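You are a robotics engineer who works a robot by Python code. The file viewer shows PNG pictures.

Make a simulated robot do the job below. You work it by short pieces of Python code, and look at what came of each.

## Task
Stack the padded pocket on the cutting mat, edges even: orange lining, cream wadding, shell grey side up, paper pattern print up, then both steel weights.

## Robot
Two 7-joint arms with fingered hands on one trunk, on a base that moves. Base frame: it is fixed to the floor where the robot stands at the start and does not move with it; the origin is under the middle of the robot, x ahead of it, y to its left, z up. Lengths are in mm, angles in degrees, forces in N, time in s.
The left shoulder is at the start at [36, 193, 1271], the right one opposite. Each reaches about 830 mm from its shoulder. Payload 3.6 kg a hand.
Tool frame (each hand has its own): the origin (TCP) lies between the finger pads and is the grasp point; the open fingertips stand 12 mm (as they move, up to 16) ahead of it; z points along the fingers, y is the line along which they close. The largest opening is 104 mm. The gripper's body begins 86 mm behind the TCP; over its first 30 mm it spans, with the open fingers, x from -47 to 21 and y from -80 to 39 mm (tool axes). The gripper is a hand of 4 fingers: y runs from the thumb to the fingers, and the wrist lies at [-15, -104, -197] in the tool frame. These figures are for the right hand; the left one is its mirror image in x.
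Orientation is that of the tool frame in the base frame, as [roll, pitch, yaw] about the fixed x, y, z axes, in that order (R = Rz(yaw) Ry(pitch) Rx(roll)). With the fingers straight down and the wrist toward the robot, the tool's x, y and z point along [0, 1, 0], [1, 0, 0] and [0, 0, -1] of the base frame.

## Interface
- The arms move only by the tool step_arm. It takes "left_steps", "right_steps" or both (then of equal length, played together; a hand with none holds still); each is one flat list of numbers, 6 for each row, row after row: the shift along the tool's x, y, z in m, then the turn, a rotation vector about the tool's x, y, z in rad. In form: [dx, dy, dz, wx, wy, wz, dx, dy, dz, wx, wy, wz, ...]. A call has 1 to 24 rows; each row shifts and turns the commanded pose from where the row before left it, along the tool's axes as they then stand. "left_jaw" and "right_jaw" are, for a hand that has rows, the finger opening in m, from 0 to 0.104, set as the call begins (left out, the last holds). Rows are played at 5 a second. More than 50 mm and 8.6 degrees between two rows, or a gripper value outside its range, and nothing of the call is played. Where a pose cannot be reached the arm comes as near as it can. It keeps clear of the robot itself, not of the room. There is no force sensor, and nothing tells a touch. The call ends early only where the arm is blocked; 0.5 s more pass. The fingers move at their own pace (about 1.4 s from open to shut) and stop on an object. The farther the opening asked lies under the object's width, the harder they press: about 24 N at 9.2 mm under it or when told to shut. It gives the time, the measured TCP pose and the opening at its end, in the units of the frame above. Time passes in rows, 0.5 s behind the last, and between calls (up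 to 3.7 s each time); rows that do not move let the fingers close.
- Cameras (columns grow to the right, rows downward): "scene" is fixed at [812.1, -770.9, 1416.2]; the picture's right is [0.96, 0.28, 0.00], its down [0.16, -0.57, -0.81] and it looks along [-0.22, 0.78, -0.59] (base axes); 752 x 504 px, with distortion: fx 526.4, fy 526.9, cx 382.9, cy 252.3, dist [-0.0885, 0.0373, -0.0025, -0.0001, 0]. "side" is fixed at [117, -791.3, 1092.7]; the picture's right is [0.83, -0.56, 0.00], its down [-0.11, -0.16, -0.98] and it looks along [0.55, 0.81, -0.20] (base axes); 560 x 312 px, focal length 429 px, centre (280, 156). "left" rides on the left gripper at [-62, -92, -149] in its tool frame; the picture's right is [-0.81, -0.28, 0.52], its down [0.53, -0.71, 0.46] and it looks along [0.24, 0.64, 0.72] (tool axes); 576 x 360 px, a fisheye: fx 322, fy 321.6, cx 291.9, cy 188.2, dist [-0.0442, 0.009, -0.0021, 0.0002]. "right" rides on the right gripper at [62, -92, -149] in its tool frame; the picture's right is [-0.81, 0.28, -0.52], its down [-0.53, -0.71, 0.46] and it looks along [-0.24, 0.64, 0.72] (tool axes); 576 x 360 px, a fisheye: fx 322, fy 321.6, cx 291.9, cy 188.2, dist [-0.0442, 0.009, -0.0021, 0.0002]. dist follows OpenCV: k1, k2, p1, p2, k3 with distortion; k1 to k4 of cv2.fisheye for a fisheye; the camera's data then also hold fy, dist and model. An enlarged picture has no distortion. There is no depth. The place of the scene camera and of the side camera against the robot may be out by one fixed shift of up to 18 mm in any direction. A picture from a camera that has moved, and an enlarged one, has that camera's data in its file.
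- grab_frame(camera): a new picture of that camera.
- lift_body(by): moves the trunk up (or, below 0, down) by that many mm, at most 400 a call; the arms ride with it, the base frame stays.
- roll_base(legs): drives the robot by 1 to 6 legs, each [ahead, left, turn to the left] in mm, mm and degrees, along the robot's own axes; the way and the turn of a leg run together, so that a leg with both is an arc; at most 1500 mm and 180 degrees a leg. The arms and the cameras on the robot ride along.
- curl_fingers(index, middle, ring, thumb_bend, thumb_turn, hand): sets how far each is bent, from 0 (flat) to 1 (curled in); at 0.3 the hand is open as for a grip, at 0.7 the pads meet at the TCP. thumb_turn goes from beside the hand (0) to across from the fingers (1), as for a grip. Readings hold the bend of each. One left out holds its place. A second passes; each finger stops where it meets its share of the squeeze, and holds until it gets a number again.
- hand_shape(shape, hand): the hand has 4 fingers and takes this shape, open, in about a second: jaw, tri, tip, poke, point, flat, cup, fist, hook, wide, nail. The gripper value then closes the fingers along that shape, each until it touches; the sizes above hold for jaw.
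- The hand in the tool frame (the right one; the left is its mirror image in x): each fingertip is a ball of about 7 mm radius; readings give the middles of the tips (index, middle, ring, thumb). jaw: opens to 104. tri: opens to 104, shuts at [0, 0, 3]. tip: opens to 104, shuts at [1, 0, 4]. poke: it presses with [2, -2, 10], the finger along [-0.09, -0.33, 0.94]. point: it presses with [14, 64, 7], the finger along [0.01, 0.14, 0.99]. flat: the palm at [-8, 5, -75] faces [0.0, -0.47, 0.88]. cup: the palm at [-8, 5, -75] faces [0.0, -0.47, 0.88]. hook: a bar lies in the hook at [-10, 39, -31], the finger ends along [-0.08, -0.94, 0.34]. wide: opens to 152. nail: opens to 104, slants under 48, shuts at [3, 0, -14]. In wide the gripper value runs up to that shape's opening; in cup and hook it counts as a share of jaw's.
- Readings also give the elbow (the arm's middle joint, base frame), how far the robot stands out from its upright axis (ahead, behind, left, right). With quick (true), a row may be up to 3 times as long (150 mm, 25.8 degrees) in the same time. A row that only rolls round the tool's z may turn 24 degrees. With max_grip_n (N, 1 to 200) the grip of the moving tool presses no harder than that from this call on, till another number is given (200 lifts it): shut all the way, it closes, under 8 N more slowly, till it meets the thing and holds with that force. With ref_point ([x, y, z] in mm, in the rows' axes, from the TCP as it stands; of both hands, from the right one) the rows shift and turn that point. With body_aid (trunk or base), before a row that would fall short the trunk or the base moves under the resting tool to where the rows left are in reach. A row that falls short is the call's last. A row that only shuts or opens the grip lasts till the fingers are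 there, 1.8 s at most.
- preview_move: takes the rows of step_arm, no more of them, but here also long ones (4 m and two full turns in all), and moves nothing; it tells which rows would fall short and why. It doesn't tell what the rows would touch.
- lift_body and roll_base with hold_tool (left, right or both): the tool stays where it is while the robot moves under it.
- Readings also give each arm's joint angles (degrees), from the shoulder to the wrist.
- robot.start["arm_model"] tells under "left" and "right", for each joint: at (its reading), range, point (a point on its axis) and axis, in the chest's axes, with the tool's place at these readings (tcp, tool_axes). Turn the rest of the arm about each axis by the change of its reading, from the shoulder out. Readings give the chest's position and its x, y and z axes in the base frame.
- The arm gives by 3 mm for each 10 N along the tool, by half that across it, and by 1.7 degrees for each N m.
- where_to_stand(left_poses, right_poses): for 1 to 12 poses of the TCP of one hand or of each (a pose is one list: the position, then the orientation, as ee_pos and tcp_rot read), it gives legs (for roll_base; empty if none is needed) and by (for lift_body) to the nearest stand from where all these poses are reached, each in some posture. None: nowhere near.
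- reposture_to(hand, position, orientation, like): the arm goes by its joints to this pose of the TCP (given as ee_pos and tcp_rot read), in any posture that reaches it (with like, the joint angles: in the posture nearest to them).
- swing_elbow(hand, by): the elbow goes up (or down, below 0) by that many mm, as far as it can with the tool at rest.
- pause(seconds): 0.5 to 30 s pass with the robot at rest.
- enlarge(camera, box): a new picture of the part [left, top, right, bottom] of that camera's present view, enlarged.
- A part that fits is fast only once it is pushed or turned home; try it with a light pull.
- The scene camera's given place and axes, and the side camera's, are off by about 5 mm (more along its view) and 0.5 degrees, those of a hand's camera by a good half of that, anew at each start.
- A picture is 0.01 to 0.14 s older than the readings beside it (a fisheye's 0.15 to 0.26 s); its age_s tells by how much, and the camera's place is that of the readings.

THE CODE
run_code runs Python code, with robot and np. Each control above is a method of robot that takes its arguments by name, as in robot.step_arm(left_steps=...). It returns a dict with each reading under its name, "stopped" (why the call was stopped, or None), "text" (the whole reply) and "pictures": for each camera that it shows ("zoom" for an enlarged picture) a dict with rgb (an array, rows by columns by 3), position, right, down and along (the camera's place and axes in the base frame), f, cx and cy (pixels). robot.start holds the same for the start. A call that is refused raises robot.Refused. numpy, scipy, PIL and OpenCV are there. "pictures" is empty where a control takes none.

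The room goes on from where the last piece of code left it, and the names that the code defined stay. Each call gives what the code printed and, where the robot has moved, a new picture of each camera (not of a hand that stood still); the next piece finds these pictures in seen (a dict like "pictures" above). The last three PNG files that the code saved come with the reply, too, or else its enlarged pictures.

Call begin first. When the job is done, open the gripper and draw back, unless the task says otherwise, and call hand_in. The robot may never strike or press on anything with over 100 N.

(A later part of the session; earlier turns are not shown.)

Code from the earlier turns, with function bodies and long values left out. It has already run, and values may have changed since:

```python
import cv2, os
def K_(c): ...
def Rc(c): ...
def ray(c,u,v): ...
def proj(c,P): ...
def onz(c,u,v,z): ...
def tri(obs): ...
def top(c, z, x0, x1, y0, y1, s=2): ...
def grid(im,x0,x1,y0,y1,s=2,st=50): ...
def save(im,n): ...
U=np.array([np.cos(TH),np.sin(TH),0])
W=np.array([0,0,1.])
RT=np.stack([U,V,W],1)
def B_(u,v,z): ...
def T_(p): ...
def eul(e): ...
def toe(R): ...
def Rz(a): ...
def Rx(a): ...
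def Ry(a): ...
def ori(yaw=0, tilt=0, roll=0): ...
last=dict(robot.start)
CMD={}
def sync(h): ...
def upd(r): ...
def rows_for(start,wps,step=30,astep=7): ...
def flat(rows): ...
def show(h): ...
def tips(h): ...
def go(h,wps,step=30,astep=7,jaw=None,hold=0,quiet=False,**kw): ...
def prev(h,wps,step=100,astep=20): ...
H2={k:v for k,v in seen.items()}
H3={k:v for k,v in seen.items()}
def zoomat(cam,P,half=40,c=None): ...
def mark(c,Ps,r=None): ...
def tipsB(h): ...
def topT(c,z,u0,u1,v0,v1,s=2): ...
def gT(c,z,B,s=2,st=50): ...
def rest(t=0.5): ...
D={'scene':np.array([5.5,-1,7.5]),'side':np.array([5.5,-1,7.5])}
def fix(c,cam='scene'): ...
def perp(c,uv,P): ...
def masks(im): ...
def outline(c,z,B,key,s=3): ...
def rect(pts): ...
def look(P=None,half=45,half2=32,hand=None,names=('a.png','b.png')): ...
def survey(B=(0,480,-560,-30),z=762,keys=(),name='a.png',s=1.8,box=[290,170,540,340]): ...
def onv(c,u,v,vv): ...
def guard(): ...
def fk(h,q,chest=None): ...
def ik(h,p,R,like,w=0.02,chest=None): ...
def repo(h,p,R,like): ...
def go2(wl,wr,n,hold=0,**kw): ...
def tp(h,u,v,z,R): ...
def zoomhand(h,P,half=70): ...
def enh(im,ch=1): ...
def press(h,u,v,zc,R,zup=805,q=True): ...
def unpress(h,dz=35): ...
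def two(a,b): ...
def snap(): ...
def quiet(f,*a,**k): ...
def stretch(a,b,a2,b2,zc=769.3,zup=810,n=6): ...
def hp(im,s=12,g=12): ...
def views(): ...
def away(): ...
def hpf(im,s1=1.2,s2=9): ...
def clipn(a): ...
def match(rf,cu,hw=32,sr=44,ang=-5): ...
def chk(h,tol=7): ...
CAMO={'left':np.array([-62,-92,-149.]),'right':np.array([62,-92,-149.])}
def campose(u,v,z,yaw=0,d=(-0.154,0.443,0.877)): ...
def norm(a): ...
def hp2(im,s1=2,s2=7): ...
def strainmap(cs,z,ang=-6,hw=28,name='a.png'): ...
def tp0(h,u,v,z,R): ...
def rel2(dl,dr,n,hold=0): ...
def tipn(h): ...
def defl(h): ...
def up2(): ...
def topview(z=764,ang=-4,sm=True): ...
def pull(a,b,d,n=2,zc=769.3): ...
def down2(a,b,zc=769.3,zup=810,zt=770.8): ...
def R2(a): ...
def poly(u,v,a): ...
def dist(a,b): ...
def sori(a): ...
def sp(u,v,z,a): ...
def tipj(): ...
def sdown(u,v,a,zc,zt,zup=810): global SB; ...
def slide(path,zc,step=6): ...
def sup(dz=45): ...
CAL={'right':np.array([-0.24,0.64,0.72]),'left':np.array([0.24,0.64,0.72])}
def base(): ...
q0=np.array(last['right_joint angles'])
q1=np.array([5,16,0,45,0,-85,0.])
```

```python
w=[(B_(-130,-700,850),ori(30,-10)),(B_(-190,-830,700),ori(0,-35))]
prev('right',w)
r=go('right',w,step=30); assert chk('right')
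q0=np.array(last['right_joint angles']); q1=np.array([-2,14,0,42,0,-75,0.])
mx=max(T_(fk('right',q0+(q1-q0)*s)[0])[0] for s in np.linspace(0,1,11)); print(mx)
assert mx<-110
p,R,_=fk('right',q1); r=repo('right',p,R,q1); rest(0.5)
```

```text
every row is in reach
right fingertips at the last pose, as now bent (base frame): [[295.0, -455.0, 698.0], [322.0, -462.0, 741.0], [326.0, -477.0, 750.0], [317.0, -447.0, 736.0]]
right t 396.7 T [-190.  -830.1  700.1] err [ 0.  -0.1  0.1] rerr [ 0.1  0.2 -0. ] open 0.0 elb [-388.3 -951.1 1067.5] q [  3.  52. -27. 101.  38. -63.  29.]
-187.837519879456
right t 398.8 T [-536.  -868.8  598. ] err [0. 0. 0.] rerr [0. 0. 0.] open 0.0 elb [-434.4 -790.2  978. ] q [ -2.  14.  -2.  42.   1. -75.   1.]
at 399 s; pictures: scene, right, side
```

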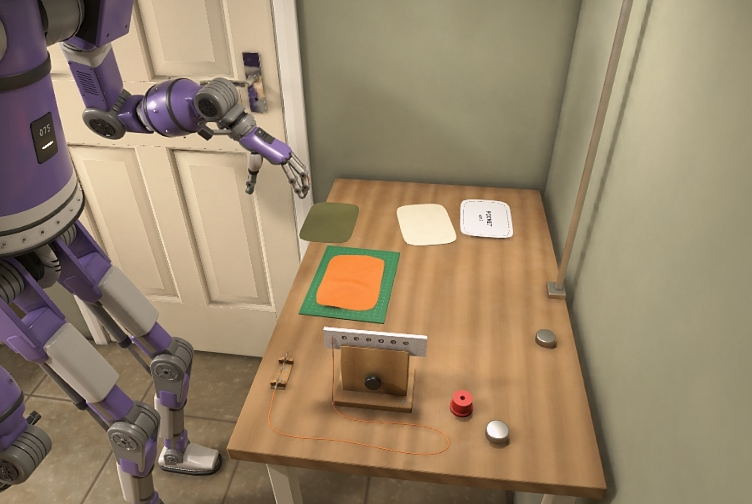

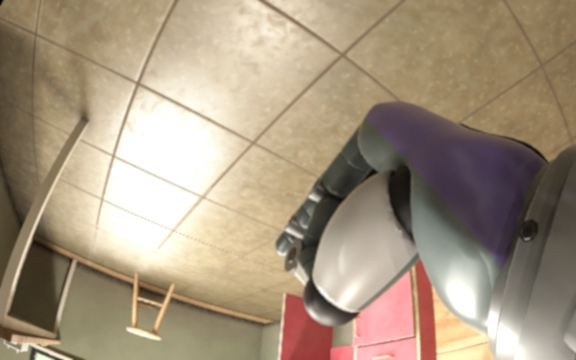

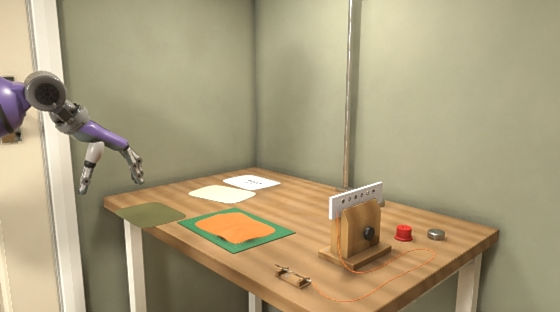

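```python
c=seen['right']
for uv in [(85,119),(37,240),(76,261),(135,274),(175,284),(0,190),(0,100),(0,40)]: print(uv,T_(onz(c,*uv,0)))
C=np.array(last['chest axes']).T; cp=np.array(last['chest position'])
for du,dz in [(0,-100),(-60,-100),(-100,-100),(-100,-180)]:
    ch=(cp+du*U+dz*W,C); print('base u',-402+du,dz)
    for nm,P_,R in [('pre',(-70,-205,775),ori(0,60)),('pick',(-15,-205,762),ori(0,60)),('hang',(40,-300,900),ori(0,0)),('lay',(68,-422,782),ori(0,45))]:
        q,e=ik('left',B_(*P_),R,[0,15,0,100,0,0,0],chest=ch); _,_,pts=fk('left',q,ch); print('  ',nm,np.round(q),round(e,1),T_(pts[3]),T_(pts[5]))
```

```text
(85, 119) [-1324.2  -516.1     0. ]
(37, 240) [-3205.2  -114.9     0. ]
(76, 261) [-3294.2  -517.1     0. ]
(135, 274) [-2928.3 -1042.7     0. ]
(175, 284) [-2806.6 -1358.4     0. ]
(0, 190) [-2450.3   119.      0. ]
(0, 100) [-1466.1   -70.9     0. ]
(0, 40) [-1146.4   -90.2     0. ]
base u -402 -100
   pre [-25.  17.  11. 103.   9.  33.  12.] 0.0 [-539.9 -232.   928.6] [-293.1 -190.   783.2]
   pick [-14.  18.   8.  96.   8.  29.  12.] 0.0 [-492.7 -228.1  902.6] [-238.1 -190.   770.2]
   hang [  31.   19.   -2.  128.   18. -104.   14.] 0.0 [-262.8 -224.8  895.1] [ -64.5 -285.  1097.3]
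   lay [ -2. -14.  -4. 108.  -9.  -8.  -5.] 0.0 [-433.5 -403.4  875.6] [-145.4 -407.   847.7]
base u -462 -100
   pre [-14.  18.   9.  99.   9.  27.  12.] 0.0 [-553.8 -226.2  903.8] [-293.1 -190.   783.2]
   pick [-4. 19.  5. 90.  8. 26. 12.] 0.0 [-501.4 -224.6  885.5] [-238.1 -190.   770.2]
   hang [  40.   16.   -3.  115.   15. -100.   10.] 0.0 [-280.  -244.6  908.3] [ -64.5 -285.  1097.3]
   lay [  9. -14.  -1.  98. -10. -10.  -4.] 0.0 [-434.1 -403.5  868.4] [-145.4 -407.   847.7]
base u -502 -100
   pre [-7. 19.  7. 95.  9. 24. 12.] 0.0 [-559.6 -223.5  891.2] [-293.1 -190.   783.2]
   pick [ 3. 19.  3. 85.  8. 24. 12.] 0.0 [-504.4 -223.6  878.8] [-238.1 -190.   770.2]
   hang [ 46.  13.  -4. 105.  13. -96.   7.] 0.0 [-292.9 -256.6  921.7] [ -64.5 -285.  1097.3]
   lay [ 17. -14.   0.  90. -10.  -9.  -4.] 0.0 [-434.  -403.2  870.1] [-145.4 -407.   847.7]
base u -502 -180
   pre [-12.  21.  12. 113.  11.  10.  12.] 0.0 [-579.  -212.2  822.9] [-293.1 -190.   783.2]
   pick [ -1.  21.   7. 103.  11.   9.  12.] 0.0 [-524.5 -210.6  807. ] [-238.1 -190.   770.2]
   hang [  56.   14.   -4.  107.   15. -108.    8.] 0.0 [-250.7 -254.7  877.7] [ -64.5 -285.  1097.3]
   lay [ 18. -13.  -3. 105. -13. -25.  -1.] 0.0 [-429.1 -401.3  790.2] [-145.4 -407.   847.7]
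at 399 s; pictures: none, as the robot has not moved
```

```python
r=upd(robot.roll_base(legs=[[-80,0,0]])); r=upd(robot.lift_body(by=-80)); sync('left');sync('right'); base(); show('left'); show('right')
upd(robot.hand_shape(shape='tip',hand='left'))
w=[(B_(-100,-215,800),ori(0,30)),(B_(-75,-205,772),ori(0,65))]
prev('left',w)
r=go('left',w[:1],step=20); guard(); r=go('left',w[1:],step=20,astep=5); guard(); chk('left')
r=go('left',[],jaw=30,hold=3,max_grip_n=3); print(last['left_fingertips'])
r=go('left',[],jaw=0,hold=8); print(last['left_fingertips'])
za,zb=look(half=30,half2=22)
```

```text
base [-481.4 -518.     0. ] 9.3 [-415.0, 121.0] [-433.6 -519.9 1191.7]
left t 402.3 T [-153.9 -260.3  782.4] err [0. 0. 0.] rerr [0. 0. 0.] open 103.8 elb [-535.2 -180.3  937.7] q [ -5.  28.   7. 138.  18. -68.  17.]
right t 402.3 T [-616.5 -870.1  516.7] err [0. 0. 0.] rerr [0. 0. 0.] open 0.0 elb [-516.8 -791.4  892. ] q [  2.  15.  -1.  49.   2. -75.   2.]
every row is in reach
left fingertips at the last pose, as now bent (base frame): [[335.0, 181.0, 822.0], [265.0, 180.0, 786.0], [255.0, 194.0, 785.0], [286.0, 174.0, 715.0]]
left t 405.6 T [-101.2 -215.7  797. ] err [-1.2 -0.7 -3. ] rerr [-0.2  0.3  0.1] open 95.9 elb [-581.1 -195.4  945.9] q [-13.  24.  14. 127.  17. -22.  10.]
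left t 407.6 T [ -76.  -207.6  769.7] err [-1.  -2.6 -2.3] rerr [-0.2 -0.1  0. ] open 95.9 elb [-541.1 -227.6  912.8] q [-3. 19.  6. 92. 13. 40.  8.]
left t 409.8 T [ -76.1 -207.5  769.6] err [-1.1 -2.5 -2.4] rerr [-0.1  0.1 -0. ] open 29.2 elb [-540.1 -224.5  911.3] q [-4. 19.  6. 92. 13. 39.  8.]
[[-1.8, 22.0, 4.8], [8.9, -4.5, -46.8], [25.2, -6.8, -54.2], [0.1, -24.4, 2.6]]
left t 412.7 T [ -76.1 -207.5  769.6] err [-1.1 -2.5 -2.4] rerr [-0.1  0.1 -0. ] open 0.2 elb [-540.1 -224.5  911.3] q [-4. 19.  6. 92. 13. 39.  8.]
[[-1.1, 5.1, 3.8], [9.0, -2.3, -50.1], [25.0, -5.9, -57.3], [-0.5, -6.2, 4.0]]
at 413 s; pictures: scene, right, left, side, a.png, b.png
```

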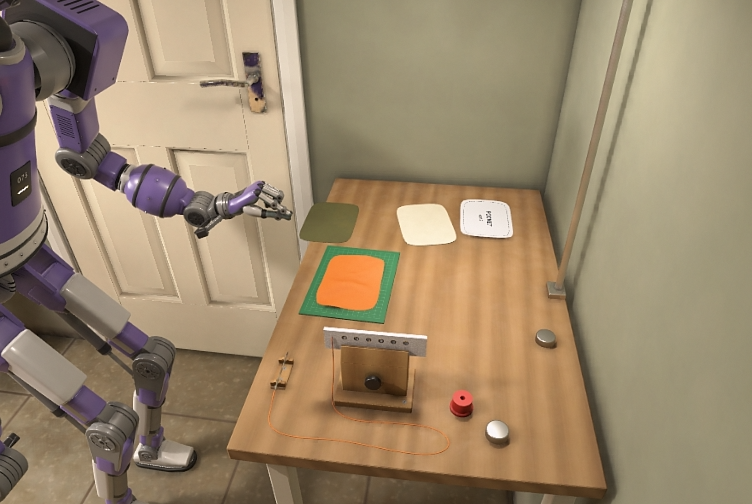

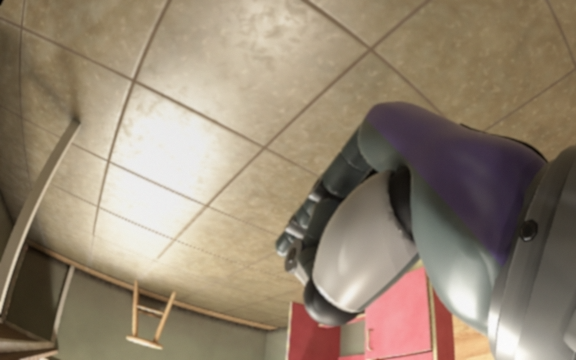

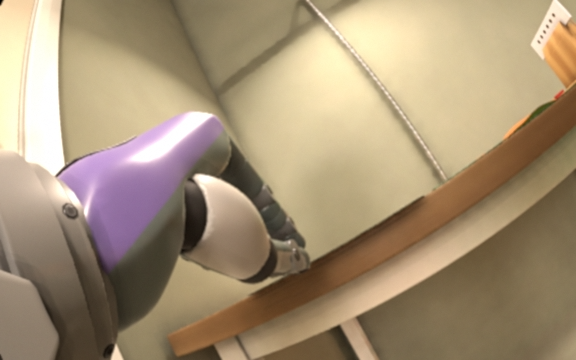

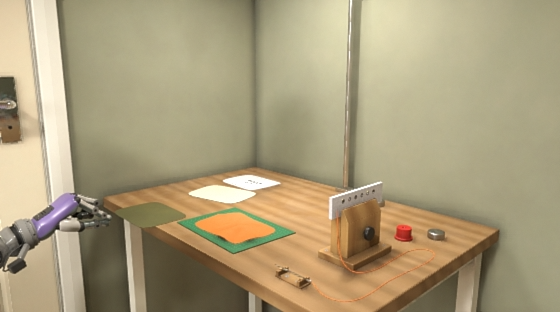

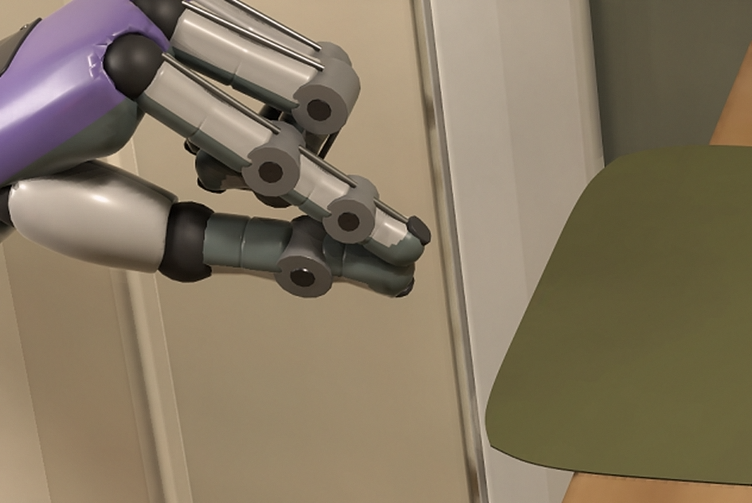

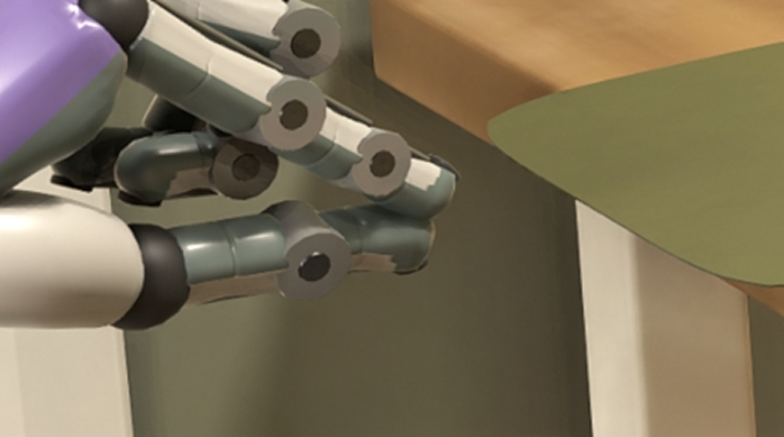

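```python
PIN=np.array([-0.8,-0.5,3.9])
def pp(u,v,z,R): return (B_(u,v,z)-R@PIN,R)
def pin(): return T_(np.array(last['left_ee_pos'])+eul(last['left_tcp_rot'])@PIN)
def fine(u,v,z,R,step=5,tol=1.2,it=1):
    go('left',[pp(u,v,z,R)],step=step,astep=4,hold=1,quiet=True)
    for k in range(it):
        e=np.array([u,v,z])-pin()
        if np.abs(e).max()>tol and np.abs(e).max()<8:
            go('left',[(CMD['left'][0]+RT@e,R)],hold=1,quiet=True); CMD['left']=pp(u,v,z,R)
    print('pin',pin(),'open',last['left_opening'],'elb',T_(last['left_elbow']),'q',np.round(last['left_joint angles']))
RP=ori(0.8,65)
r=go('left',[],jaw=30,hold=5,quiet=True)
fine(-50,-205.4,760.5,RP,step=10); fine(-14.5,-205.4,760.5,RP,step=5)
print(tips('left')[[0,3]])
za,zb=look(B_(-10,-205,760),half=30,half2=22)
zl=zoomhand('left',B_(-10,-205,760),70); save(zl['rgb'],'c.png')
```

```text
pin [ -50.4 -205.4  760.5] open 26.8 elb [-519.6 -226.5  902.9] q [ 1. 18.  5. 88. 13. 39.  8.]
pin [ -13.3 -204.4  759.5] open 26.8 elb [-491.9 -226.4  898.8] q [ 7. 19.  3. 84. 12. 37.  8.]
[[  -3.9 -203.9  779.4]
 [ -23.3 -203.7  740.3]]
at 421 s; pictures: scene, left, side, a.png, b.png, c.png
```

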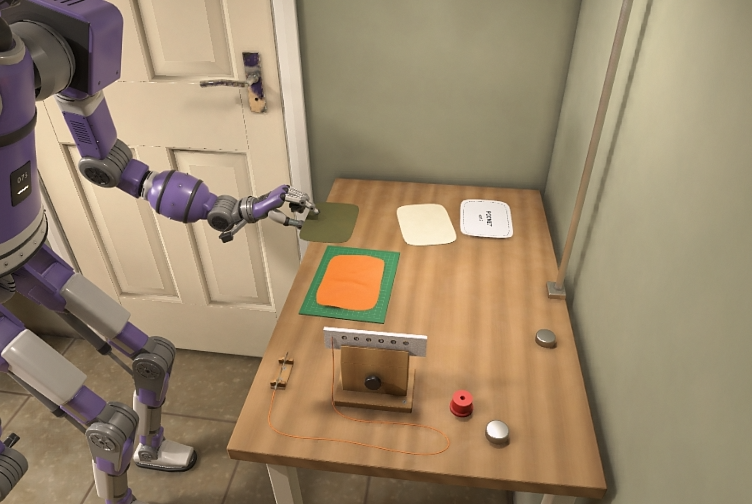

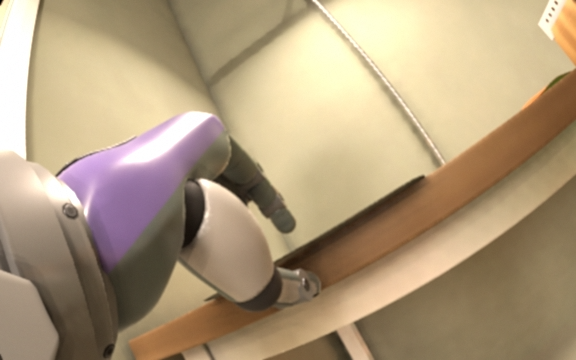

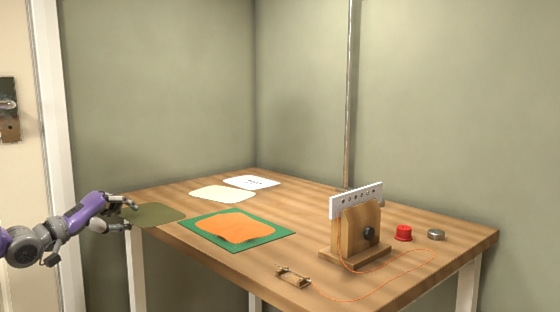

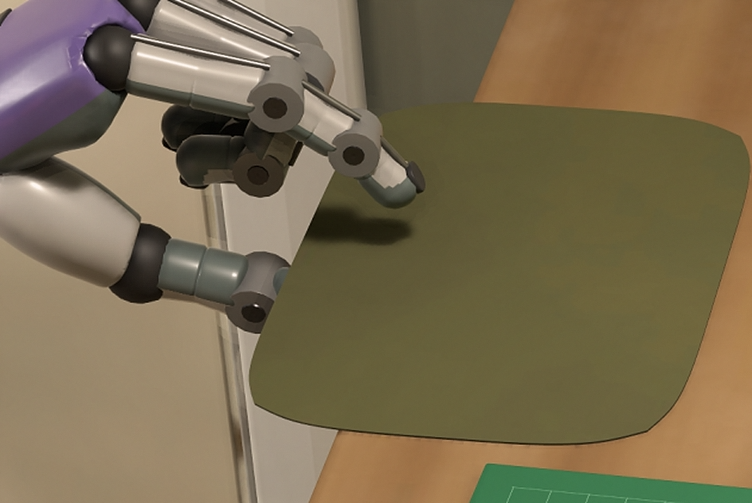

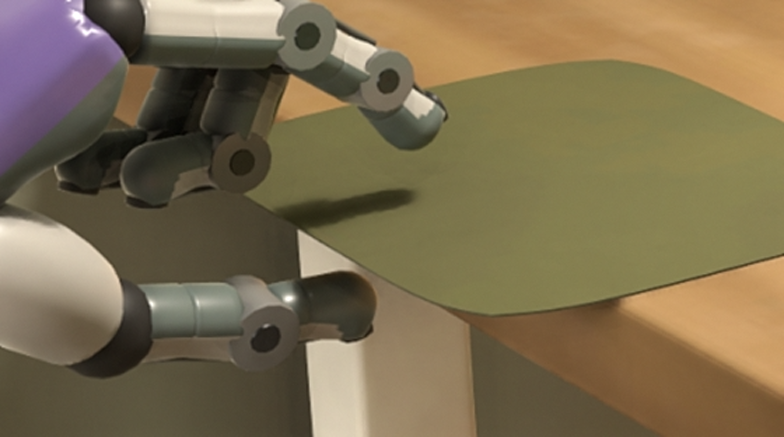

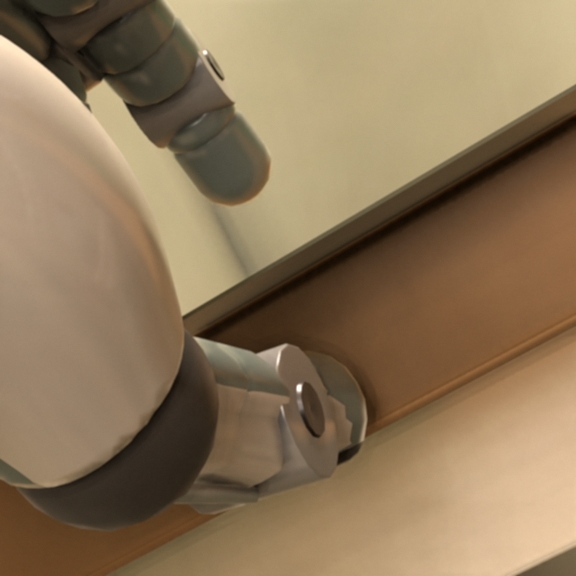

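```python
fine(-13.5,-205.4,761.5,RP,step=2,it=0)
r=go('left',[],jaw=0,hold=9,max_grip_n=3); print(last['left_fingertips'])
za,zb=look(B_(10,-205,765),half=36,half2=26,names=('a.png','d.png'))
fine(-10,-205.4,790,ori(0.8,55),step=4,it=0)
za,zb=look(B_(20,-205,775),half=40,half2=30,names=('c.png','b.png'))
```

```text
pin [ -12.8 -205.   760.3] open 26.8 elb [-491.9 -226.4  898.8] q [ 7. 19.  3. 84. 12. 37.  8.]
left t 425.1 T [ -16.1 -204.3  762.4] err [ 0.8  0.4 -1.2] rerr [-0.1 -0.4  0.2] open 0.4 elb [-491.9 -226.4  898.8] q [ 7. 19.  3. 84. 12. 37.  8.]
[[-2.1, 6.2, 4.9], [9.6, -3.5, -52.6], [24.7, -6.3, -61.1], [0.2, -7.0, 4.0]]
pin [  -9.4 -204.3  789.8] open 0.4 elb [-509.5 -216.6  905.1] q [  3.  20.   7. 100.  14.  15.   7.]
at 427 s; pictures: scene, left, side, d.png, c.png, b.png
```

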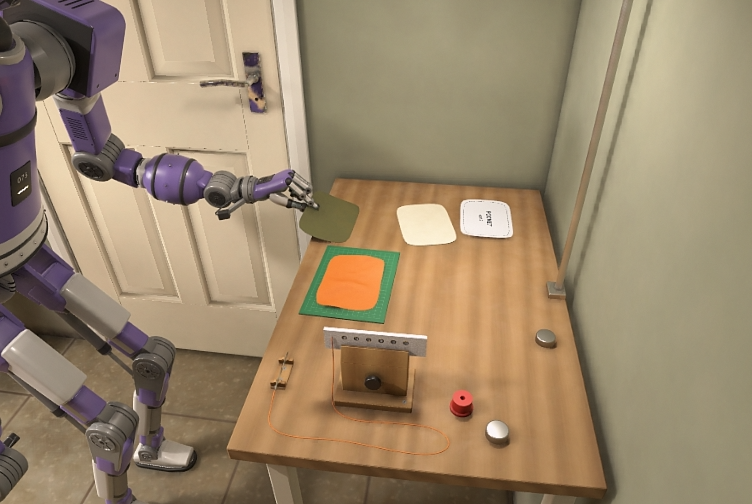

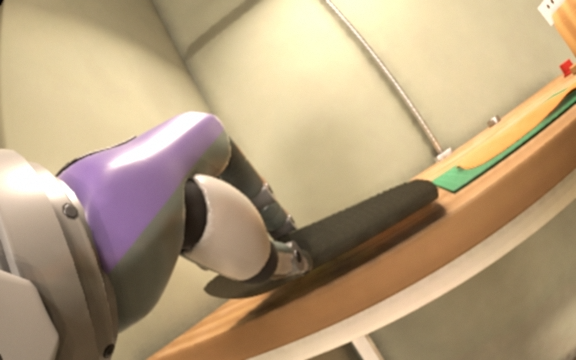

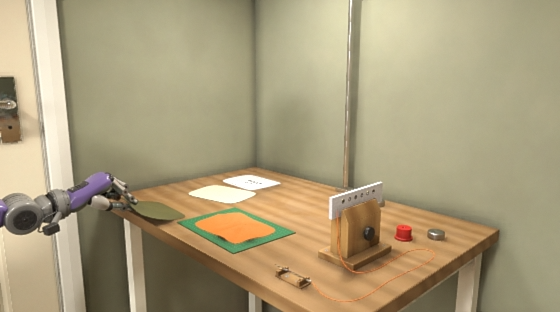

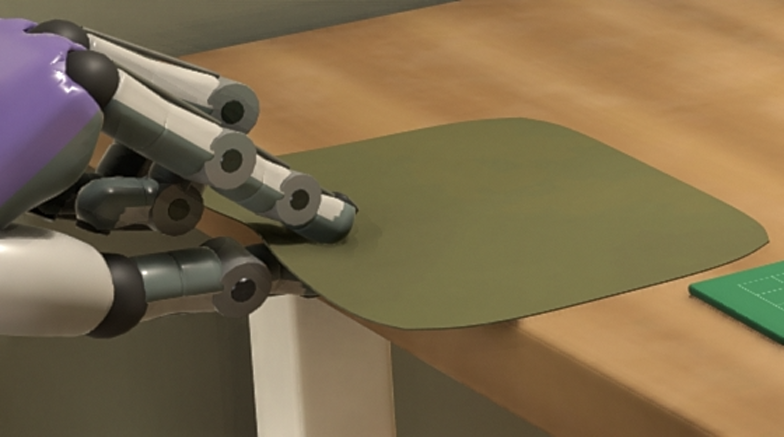

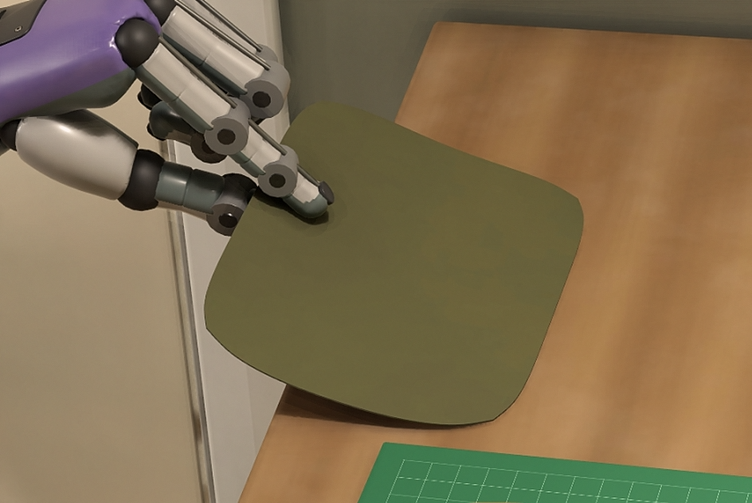

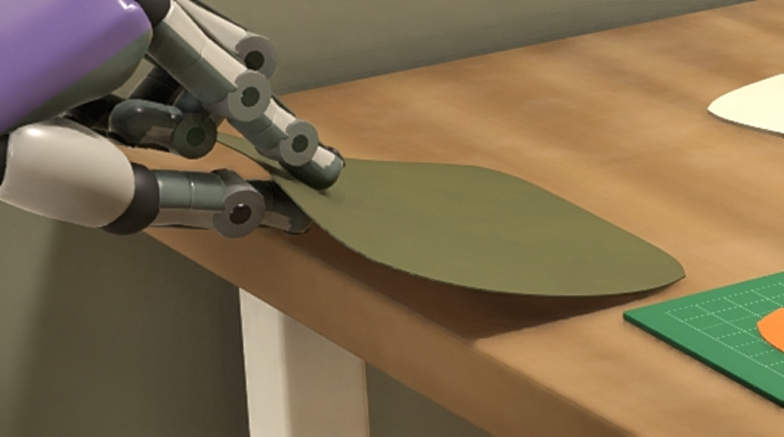

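```python
w=[pp(10,-205,840,ori(0,35)),pp(40,-210,885,ori(0,15)),pp(60,-225,900,ori(0,0))]
prev('left',w)
for x in w: r=go('left',[x],step=10,astep=4); guard(); assert chk('left')
rest(1)
za,zb=look(B_(60,-225,850),half=55,half2=45)
```

```text
every row is in reach
left fingertips at the last pose, as now bent (base frame): [[452.0, 182.0, 899.0], [440.0, 192.0, 957.0], [435.0, 207.0, 965.0], [438.0, 182.0, 900.0]]
left t 428.7 T [   7.3 -202.4  843.4] err [-0.8  1.8 -0.1] rerr [ 0.   0.1 -0. ] open 0.4 elb [-477.7 -174.5  916.2] q [  8.  29.  10. 119.  19. -29.  12.]
left t 430.4 T [  39.5 -207.4  887.8] err [-0.   1.8 -1.1] rerr [-0.  -0.2 -0.1] open 0.4 elb [-374.4 -131.3  942.2] q [ 30.  39.   2. 118.  29. -66.  17.]
left t 431.8 T [  59.9 -222.9  903.9] err [-0.6  1.3  0. ] rerr [-0.4  0.1  0. ] open 0.4 elb [-293.8 -136.8  970. ] q [ 50.  39.  -8. 108.  35. -86.  18.]
at 433 s; pictures: scene, left, side, a.png, b.png
```

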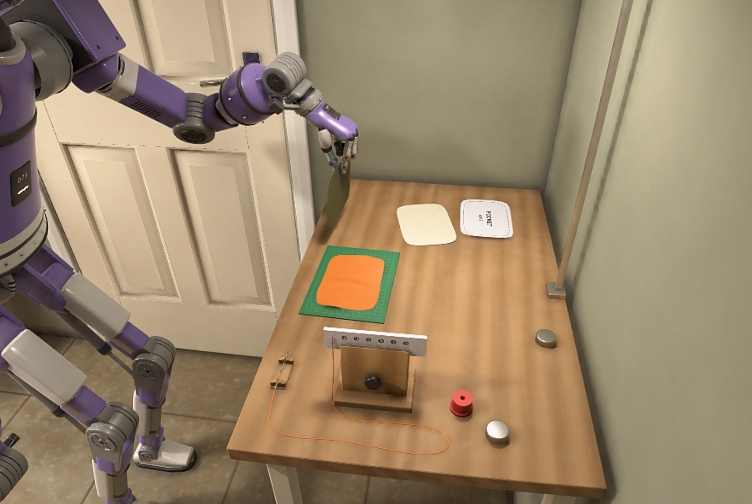

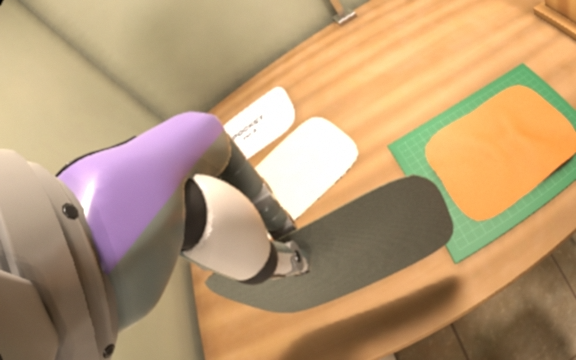

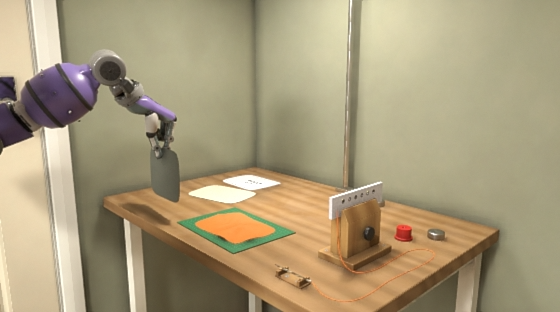

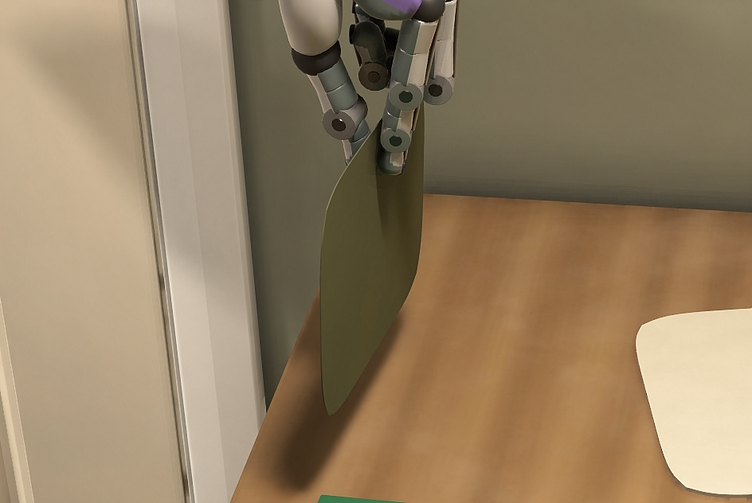

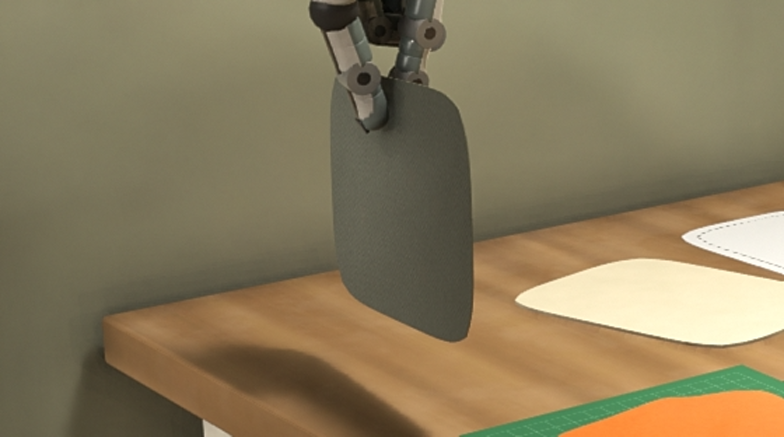

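```python
r=go('left',[pp(20,-400,905,ori(0,0))],step=15); guard(); assert chk('left')
r=upd(robot.roll_base(legs=[[250,0,0]])); sync('left');sync('right'); base(); show('left'); show('right')
def arc(u0,v,sgn,L=109,z0=761,angs=(20,35,50,62,72,80),tilts=(30,36,42,46,48,48),yaw=0):
    return [pp(u0+sgn*L*np.sin(np.radians(a)),v,z0+L*np.cos(np.radians(a)),ori(yaw,-sgn*t)) for a,t in zip(angs,tilts)]
wa=arc(232,-412,1)
prev('left',[pp(268,-412,885,ori(0,-30))]+wa)
```

```text
left t 435.9 T [  22.  -397.8  907.7] err [ 1.5  1.4 -1.2] rerr [-0.4  0.1  0. ] open 0.4 elb [-253.5 -220.1  936.7] q [  55.   22.  -28.  122.   15. -102.   35.]
base [-237.2 -518.4    0. ] 9.0 [-415.0, 121.0] [-184.8 -521.  1191.3]
left t 438.2 T [ 270.5 -397.2  909.3] err [0. 0. 0.] rerr [0. 0. 0.] open 0.4 elb [  -7.8 -222.6  935.5] q [  55.   22.  -28.  122.   15. -102.   35.]
right t 438.2 T [-367.1 -870.9  516.2] err [0. 0. 0.] rerr [0. 0. 0.] open 0.0 elb [-267.2 -794.2  895.1] q [  2.  15.  -1.  49.   2. -75.   2.]
left hand would fall short: row 7, 8 (row 7: the arm is stretched; short by 9.0 mm and 1.0 degrees; the last pose is in reach with the trunk moved by -50.0 mm; with body_aid the robot looks for a place from which the rows are in reach)
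left fingertips at the last pose, as now bent (base frame): [[754.0, 39.0, 774.0], [788.0, 56.0, 820.0], [790.0, 72.0, 827.0], [745.0, 40.0, 785.0]]
at 438 s; pictures: scene, right, left, side
```

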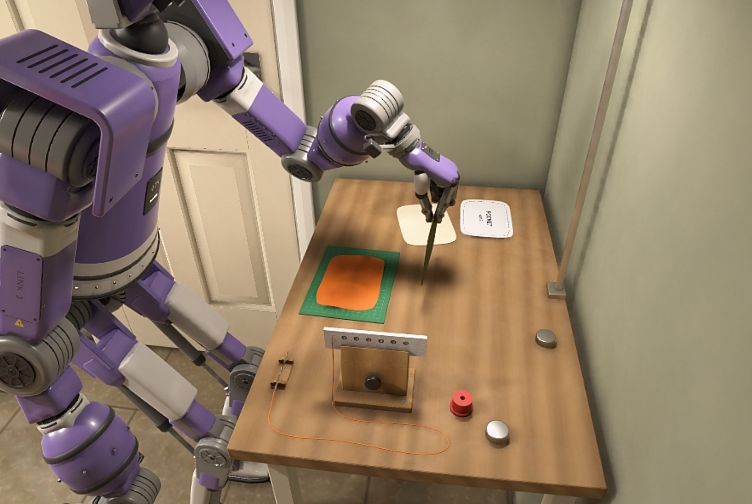

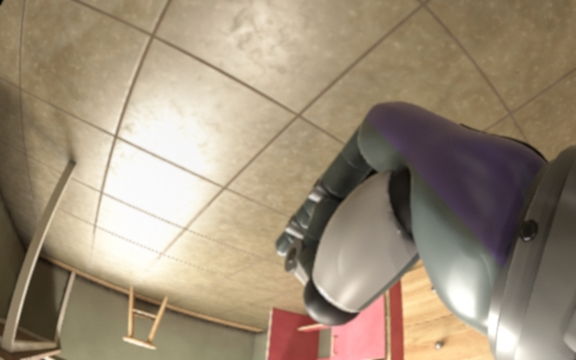

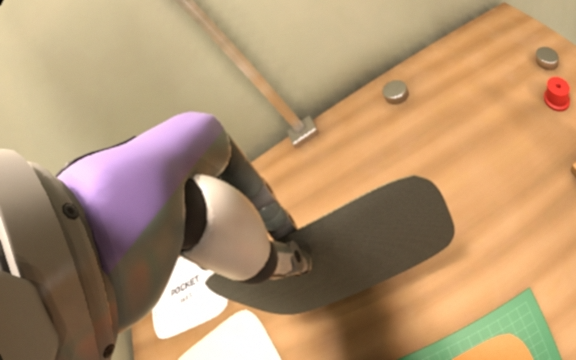

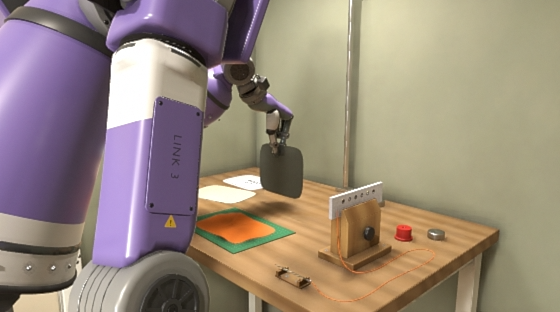

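```python
r=upd(robot.roll_base(legs=[[35,0,0]],hold_tool='left')); sync('left');sync('right'); base(); show('left')
w0=pp(275,-412,890,ori(0,-28))
prev('left',[w0]+wa)
r=go('left',[w0],step=10,astep=3,hold=2); assert chk('left')
za,zb=look(B_(260,-412,820),half=60,half2=45)
```

```text
base [-197.1 -521.3    0. ] 9.1 [-415.0, 121.0] [-150.3 -521.2 1191.8]
left t 439.9 T [ 269.8 -397.7  908.8] err [0. 0. 0.] rerr [0. 0. 0.] open 0.4 elb [   5.9 -213.7  926.2] q [  51.   24.  -28.  129.   14. -105.   37.]
every row is in reach
left fingertips at the last pose, as now bent (base frame): [[753.0, 39.0, 774.0], [787.0, 56.0, 821.0], [789.0, 72.0, 827.0], [745.0, 40.0, 785.0]]
left t 443.3 T [ 273.6 -411.3  893.8] err [-3.7 -0.1  0.6] rerr [-0.2 -0.   0.1] open 0.4 elb [  84.7 -223.9  982.2] q [  70.   23.  -36.  103.   40. -115.   43.]
at 444 s; pictures: scene, right, left, side, a.png, b.png
```

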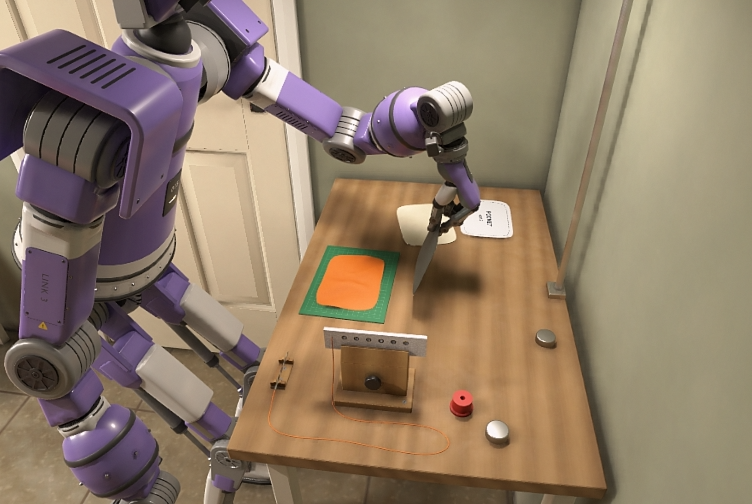

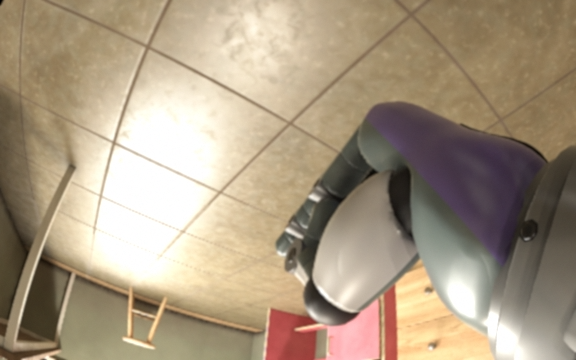

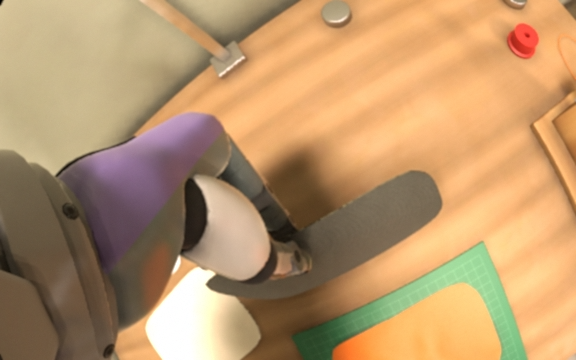

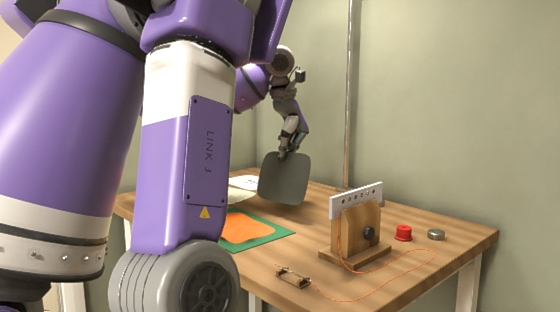

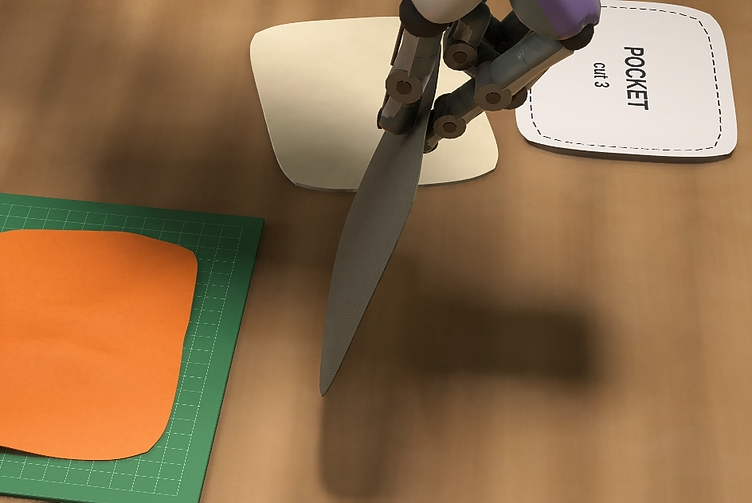

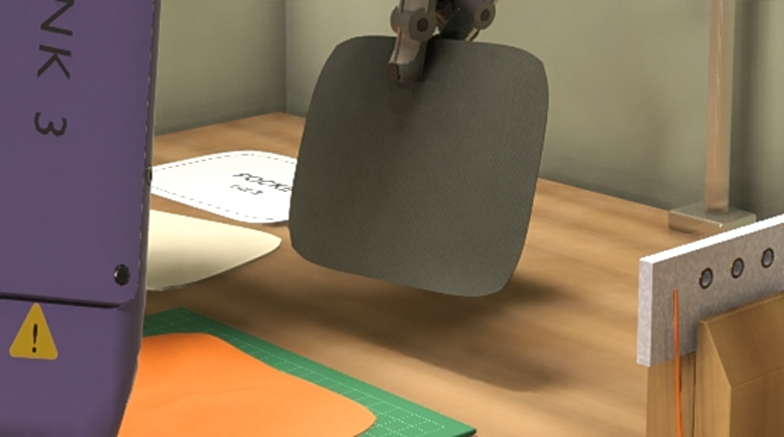

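```python
P,e=tri([(za,323,395),(zb,497/1.4,293/1.4)]);print(T_(P),e)
wa=arc(240,-412,1,L=107,angs=(18,32,48,62,72,80),tilts=(28,33,40,45,48,48))
prev('left',wa)
r=go('left',wa[:3],step=6,astep=3,hold=1); chk('left')
za,zb=look(B_(280,-412,800),half=55,half2=42,names=('a.png','d.png'))
r=go('left',wa[3:],step=6,astep=3,hold=1); chk('left'); print(pin())
za,zb=look(B_(290,-412,780),half=55,half2=42,names=('c.png','b.png'))
```

```text
[ 244.2 -498.6  805.8] [0.3 0.3]
every row is in reach
left fingertips at the last pose, as now bent (base frame): [[759.0, 39.0, 774.0], [793.0, 56.0, 820.0], [795.0, 73.0, 827.0], [751.0, 40.0, 784.0]]
left t 447.4 T [ 319.7 -413.8  835.5] err [-2.7 -2.6  0.2] rerr [ 0.  -0.   0.1] open 0.4 elb [ 119.5 -247.6 1015.8] q [  81.   19.  -49.   72.   50. -103.   36.]
left t 450.0 T [ 347.4 -412.7  781.5] err [-1.2 -1.5 -0.3] rerr [-0.2 -0.1  0. ] open 0.4 elb [ 150.5 -319.  1045.5] q [ 88.   6. -51.  34.  49. -93.  20.]
[ 344.2 -413.6  779.3]
at 450 s; pictures: scene, left, side, d.png, c.png, b.png
```

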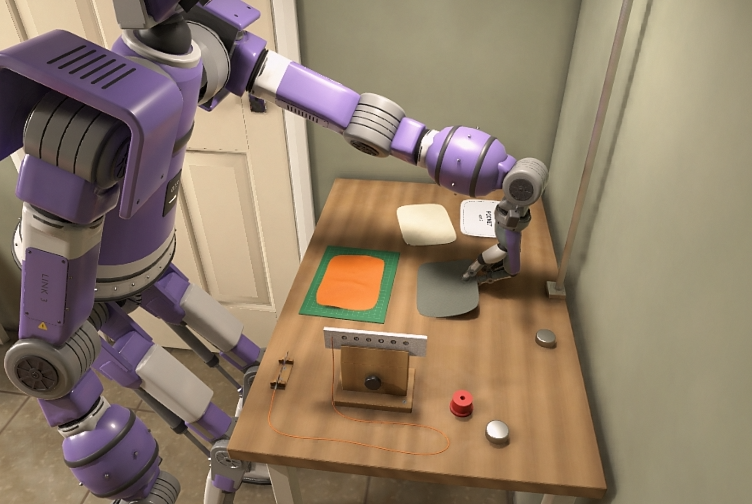

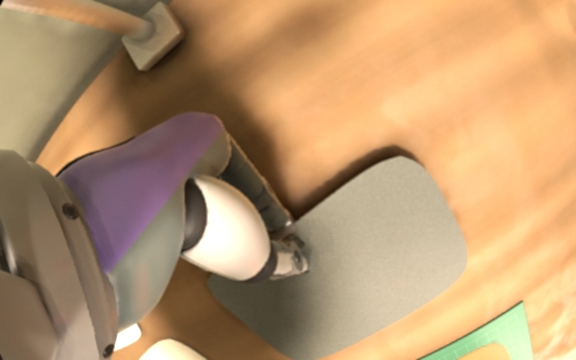

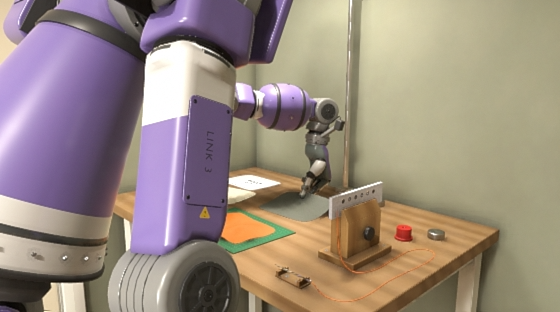

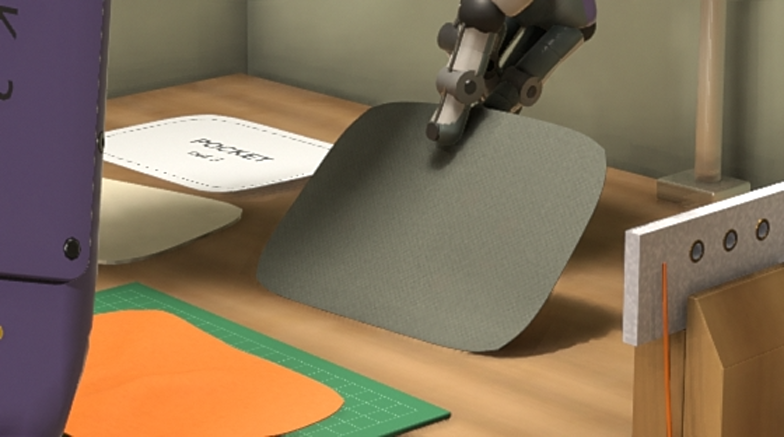

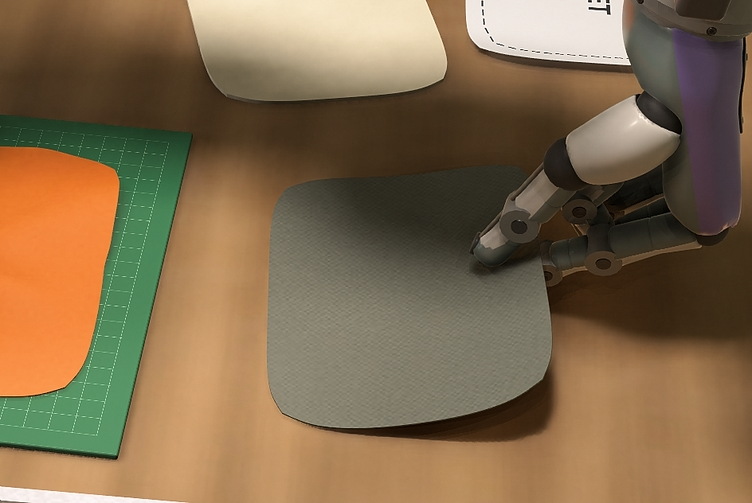

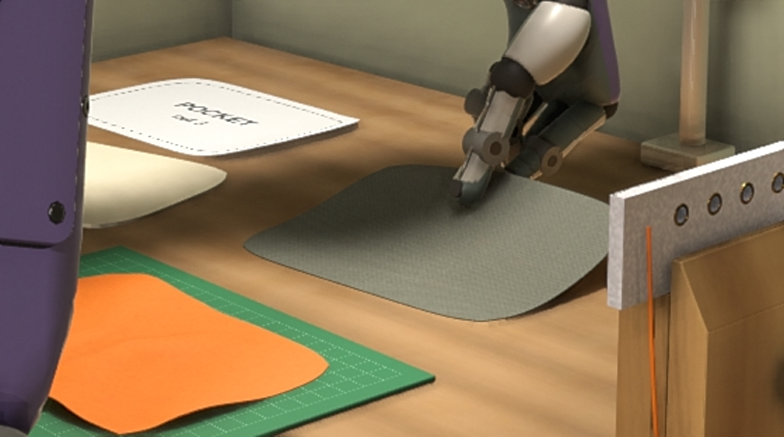

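```python
BW=(200,400,-530,-290)
cb=fix(zoomat('scene',B_(290,-412,762)-D['scene'],45)); save(gT(cb,761.5,BW,2.5),'a.png')
r=go('left',[pp(345,-412,782,ori(0,-48))],jaw=14,hold=4); print(tips('left')[[0,3]])
r=go('left',[pp(378,-412,786,ori(0,-36)),pp(378,-412,840,ori(0,-25))],step=4,astep=2); chk('left')
r=go('left',[pp(260,-330,870,ori(0,0))],step=20); chk('left'); guard()
cb=fix(zoomat('scene',B_(290,-412,762)-D['scene'],45)); save(gT(cb,761.5,BW,2.5),'b.png')
```

```text
left t 451.1 T [ 348.4 -411.7  784.4] err [ 0.1 -0.5  0.2] rerr [-0.2 -0.1  0. ] open 15.1 elb [ 149.7 -317.9 1049.2] q [ 88.   6. -51.  34.  49. -94.  20.]
[[ 354.9 -412.9  771.4]
 [ 337.2 -412.   793.7]]
left t 456.2 T [ 378.7 -411.9  843.1] err [-1.4 -0.7 -0.2] rerr [0.1 0.2 0.1] open 15.1 elb [ 124.8 -240.9 1027. ] q [ 82.  20. -50.  73.  44. -92.  36.]
left t 458.2 T [ 259.2 -330.9  872.8] err [-1.3 -1.7 -1.1] rerr [-0.1 -0.3  0.1] open 15.1 elb [ -19.   -89.9 1017.6] q [ 56.  54. -43. 130.  30. -82.  56.]
Traceback (most recent call last):
  File "code75", line 6, in <module>
    r=go('left',[pp(260,-330,870,ori(0,0))],step=20); chk('left'); guard()
                                                                   ~~~~~^^
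  File "code27", line 3, in guard
    e=T_(last['left_elbow']); assert e[1]<-130 , e
                                     ^^^^^^^^^
AssertionError: [ -19.   -89.9 1017.6]
at 458 s; pictures: scene, left, side, a.png
```

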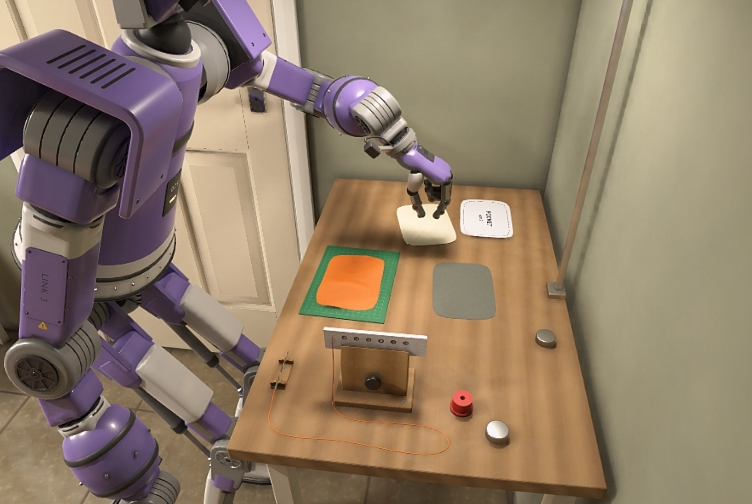

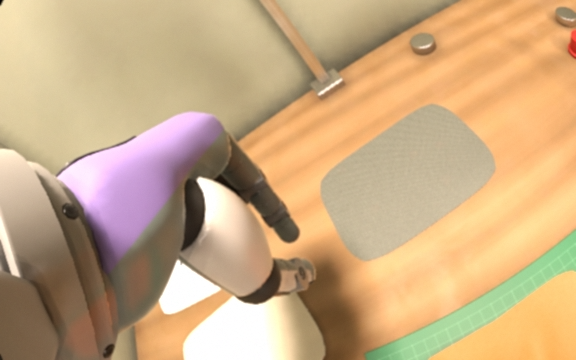

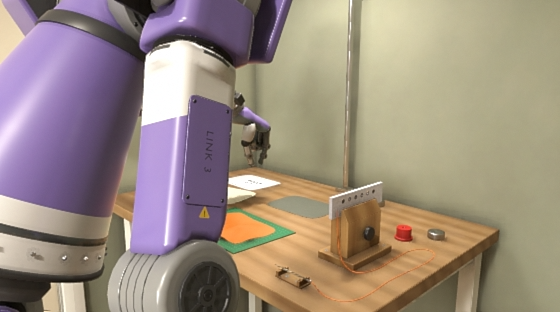

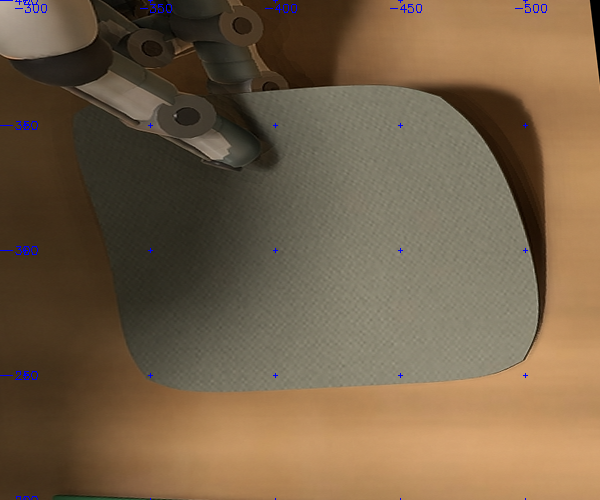

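```python
r=upd(robot.swing_elbow(hand='left',by=-100)); sync('left'); show('left')
_m=masks
def masks(im):
    m=_m(im); hsv=cv2.cvtColor(im,cv2.COLOR_RGB2HSV).astype(int);h,s,v=hsv[...,0],hsv[...,1],hsv[...,2]
    m['grey']=(s<70)&(v<175)&(v>35)&(h>18)&(h<60); return m
BW=(200,450,-540,-290)
cb=fix(zoomat('scene',B_(320,-412,762)-D['scene'],50)); save(gT(cb,761.5,BW,2.5),'b.png'); print(rect(outline(cb,761.5,BW,'grey')))
```

```text
left t 459.5 T [ 259.  -330.7  873.3] err [0. 0. 0.] rerr [0. 0. 0.] open 15.1 elb [ -49.6 -173.3  923.5] q [ 39.  31. -16. 130.  20. -95.  31.]
[ 335.9 -418.1  119.6  170.1    2.4]
at 459 s; pictures: scene, side, b.png
```

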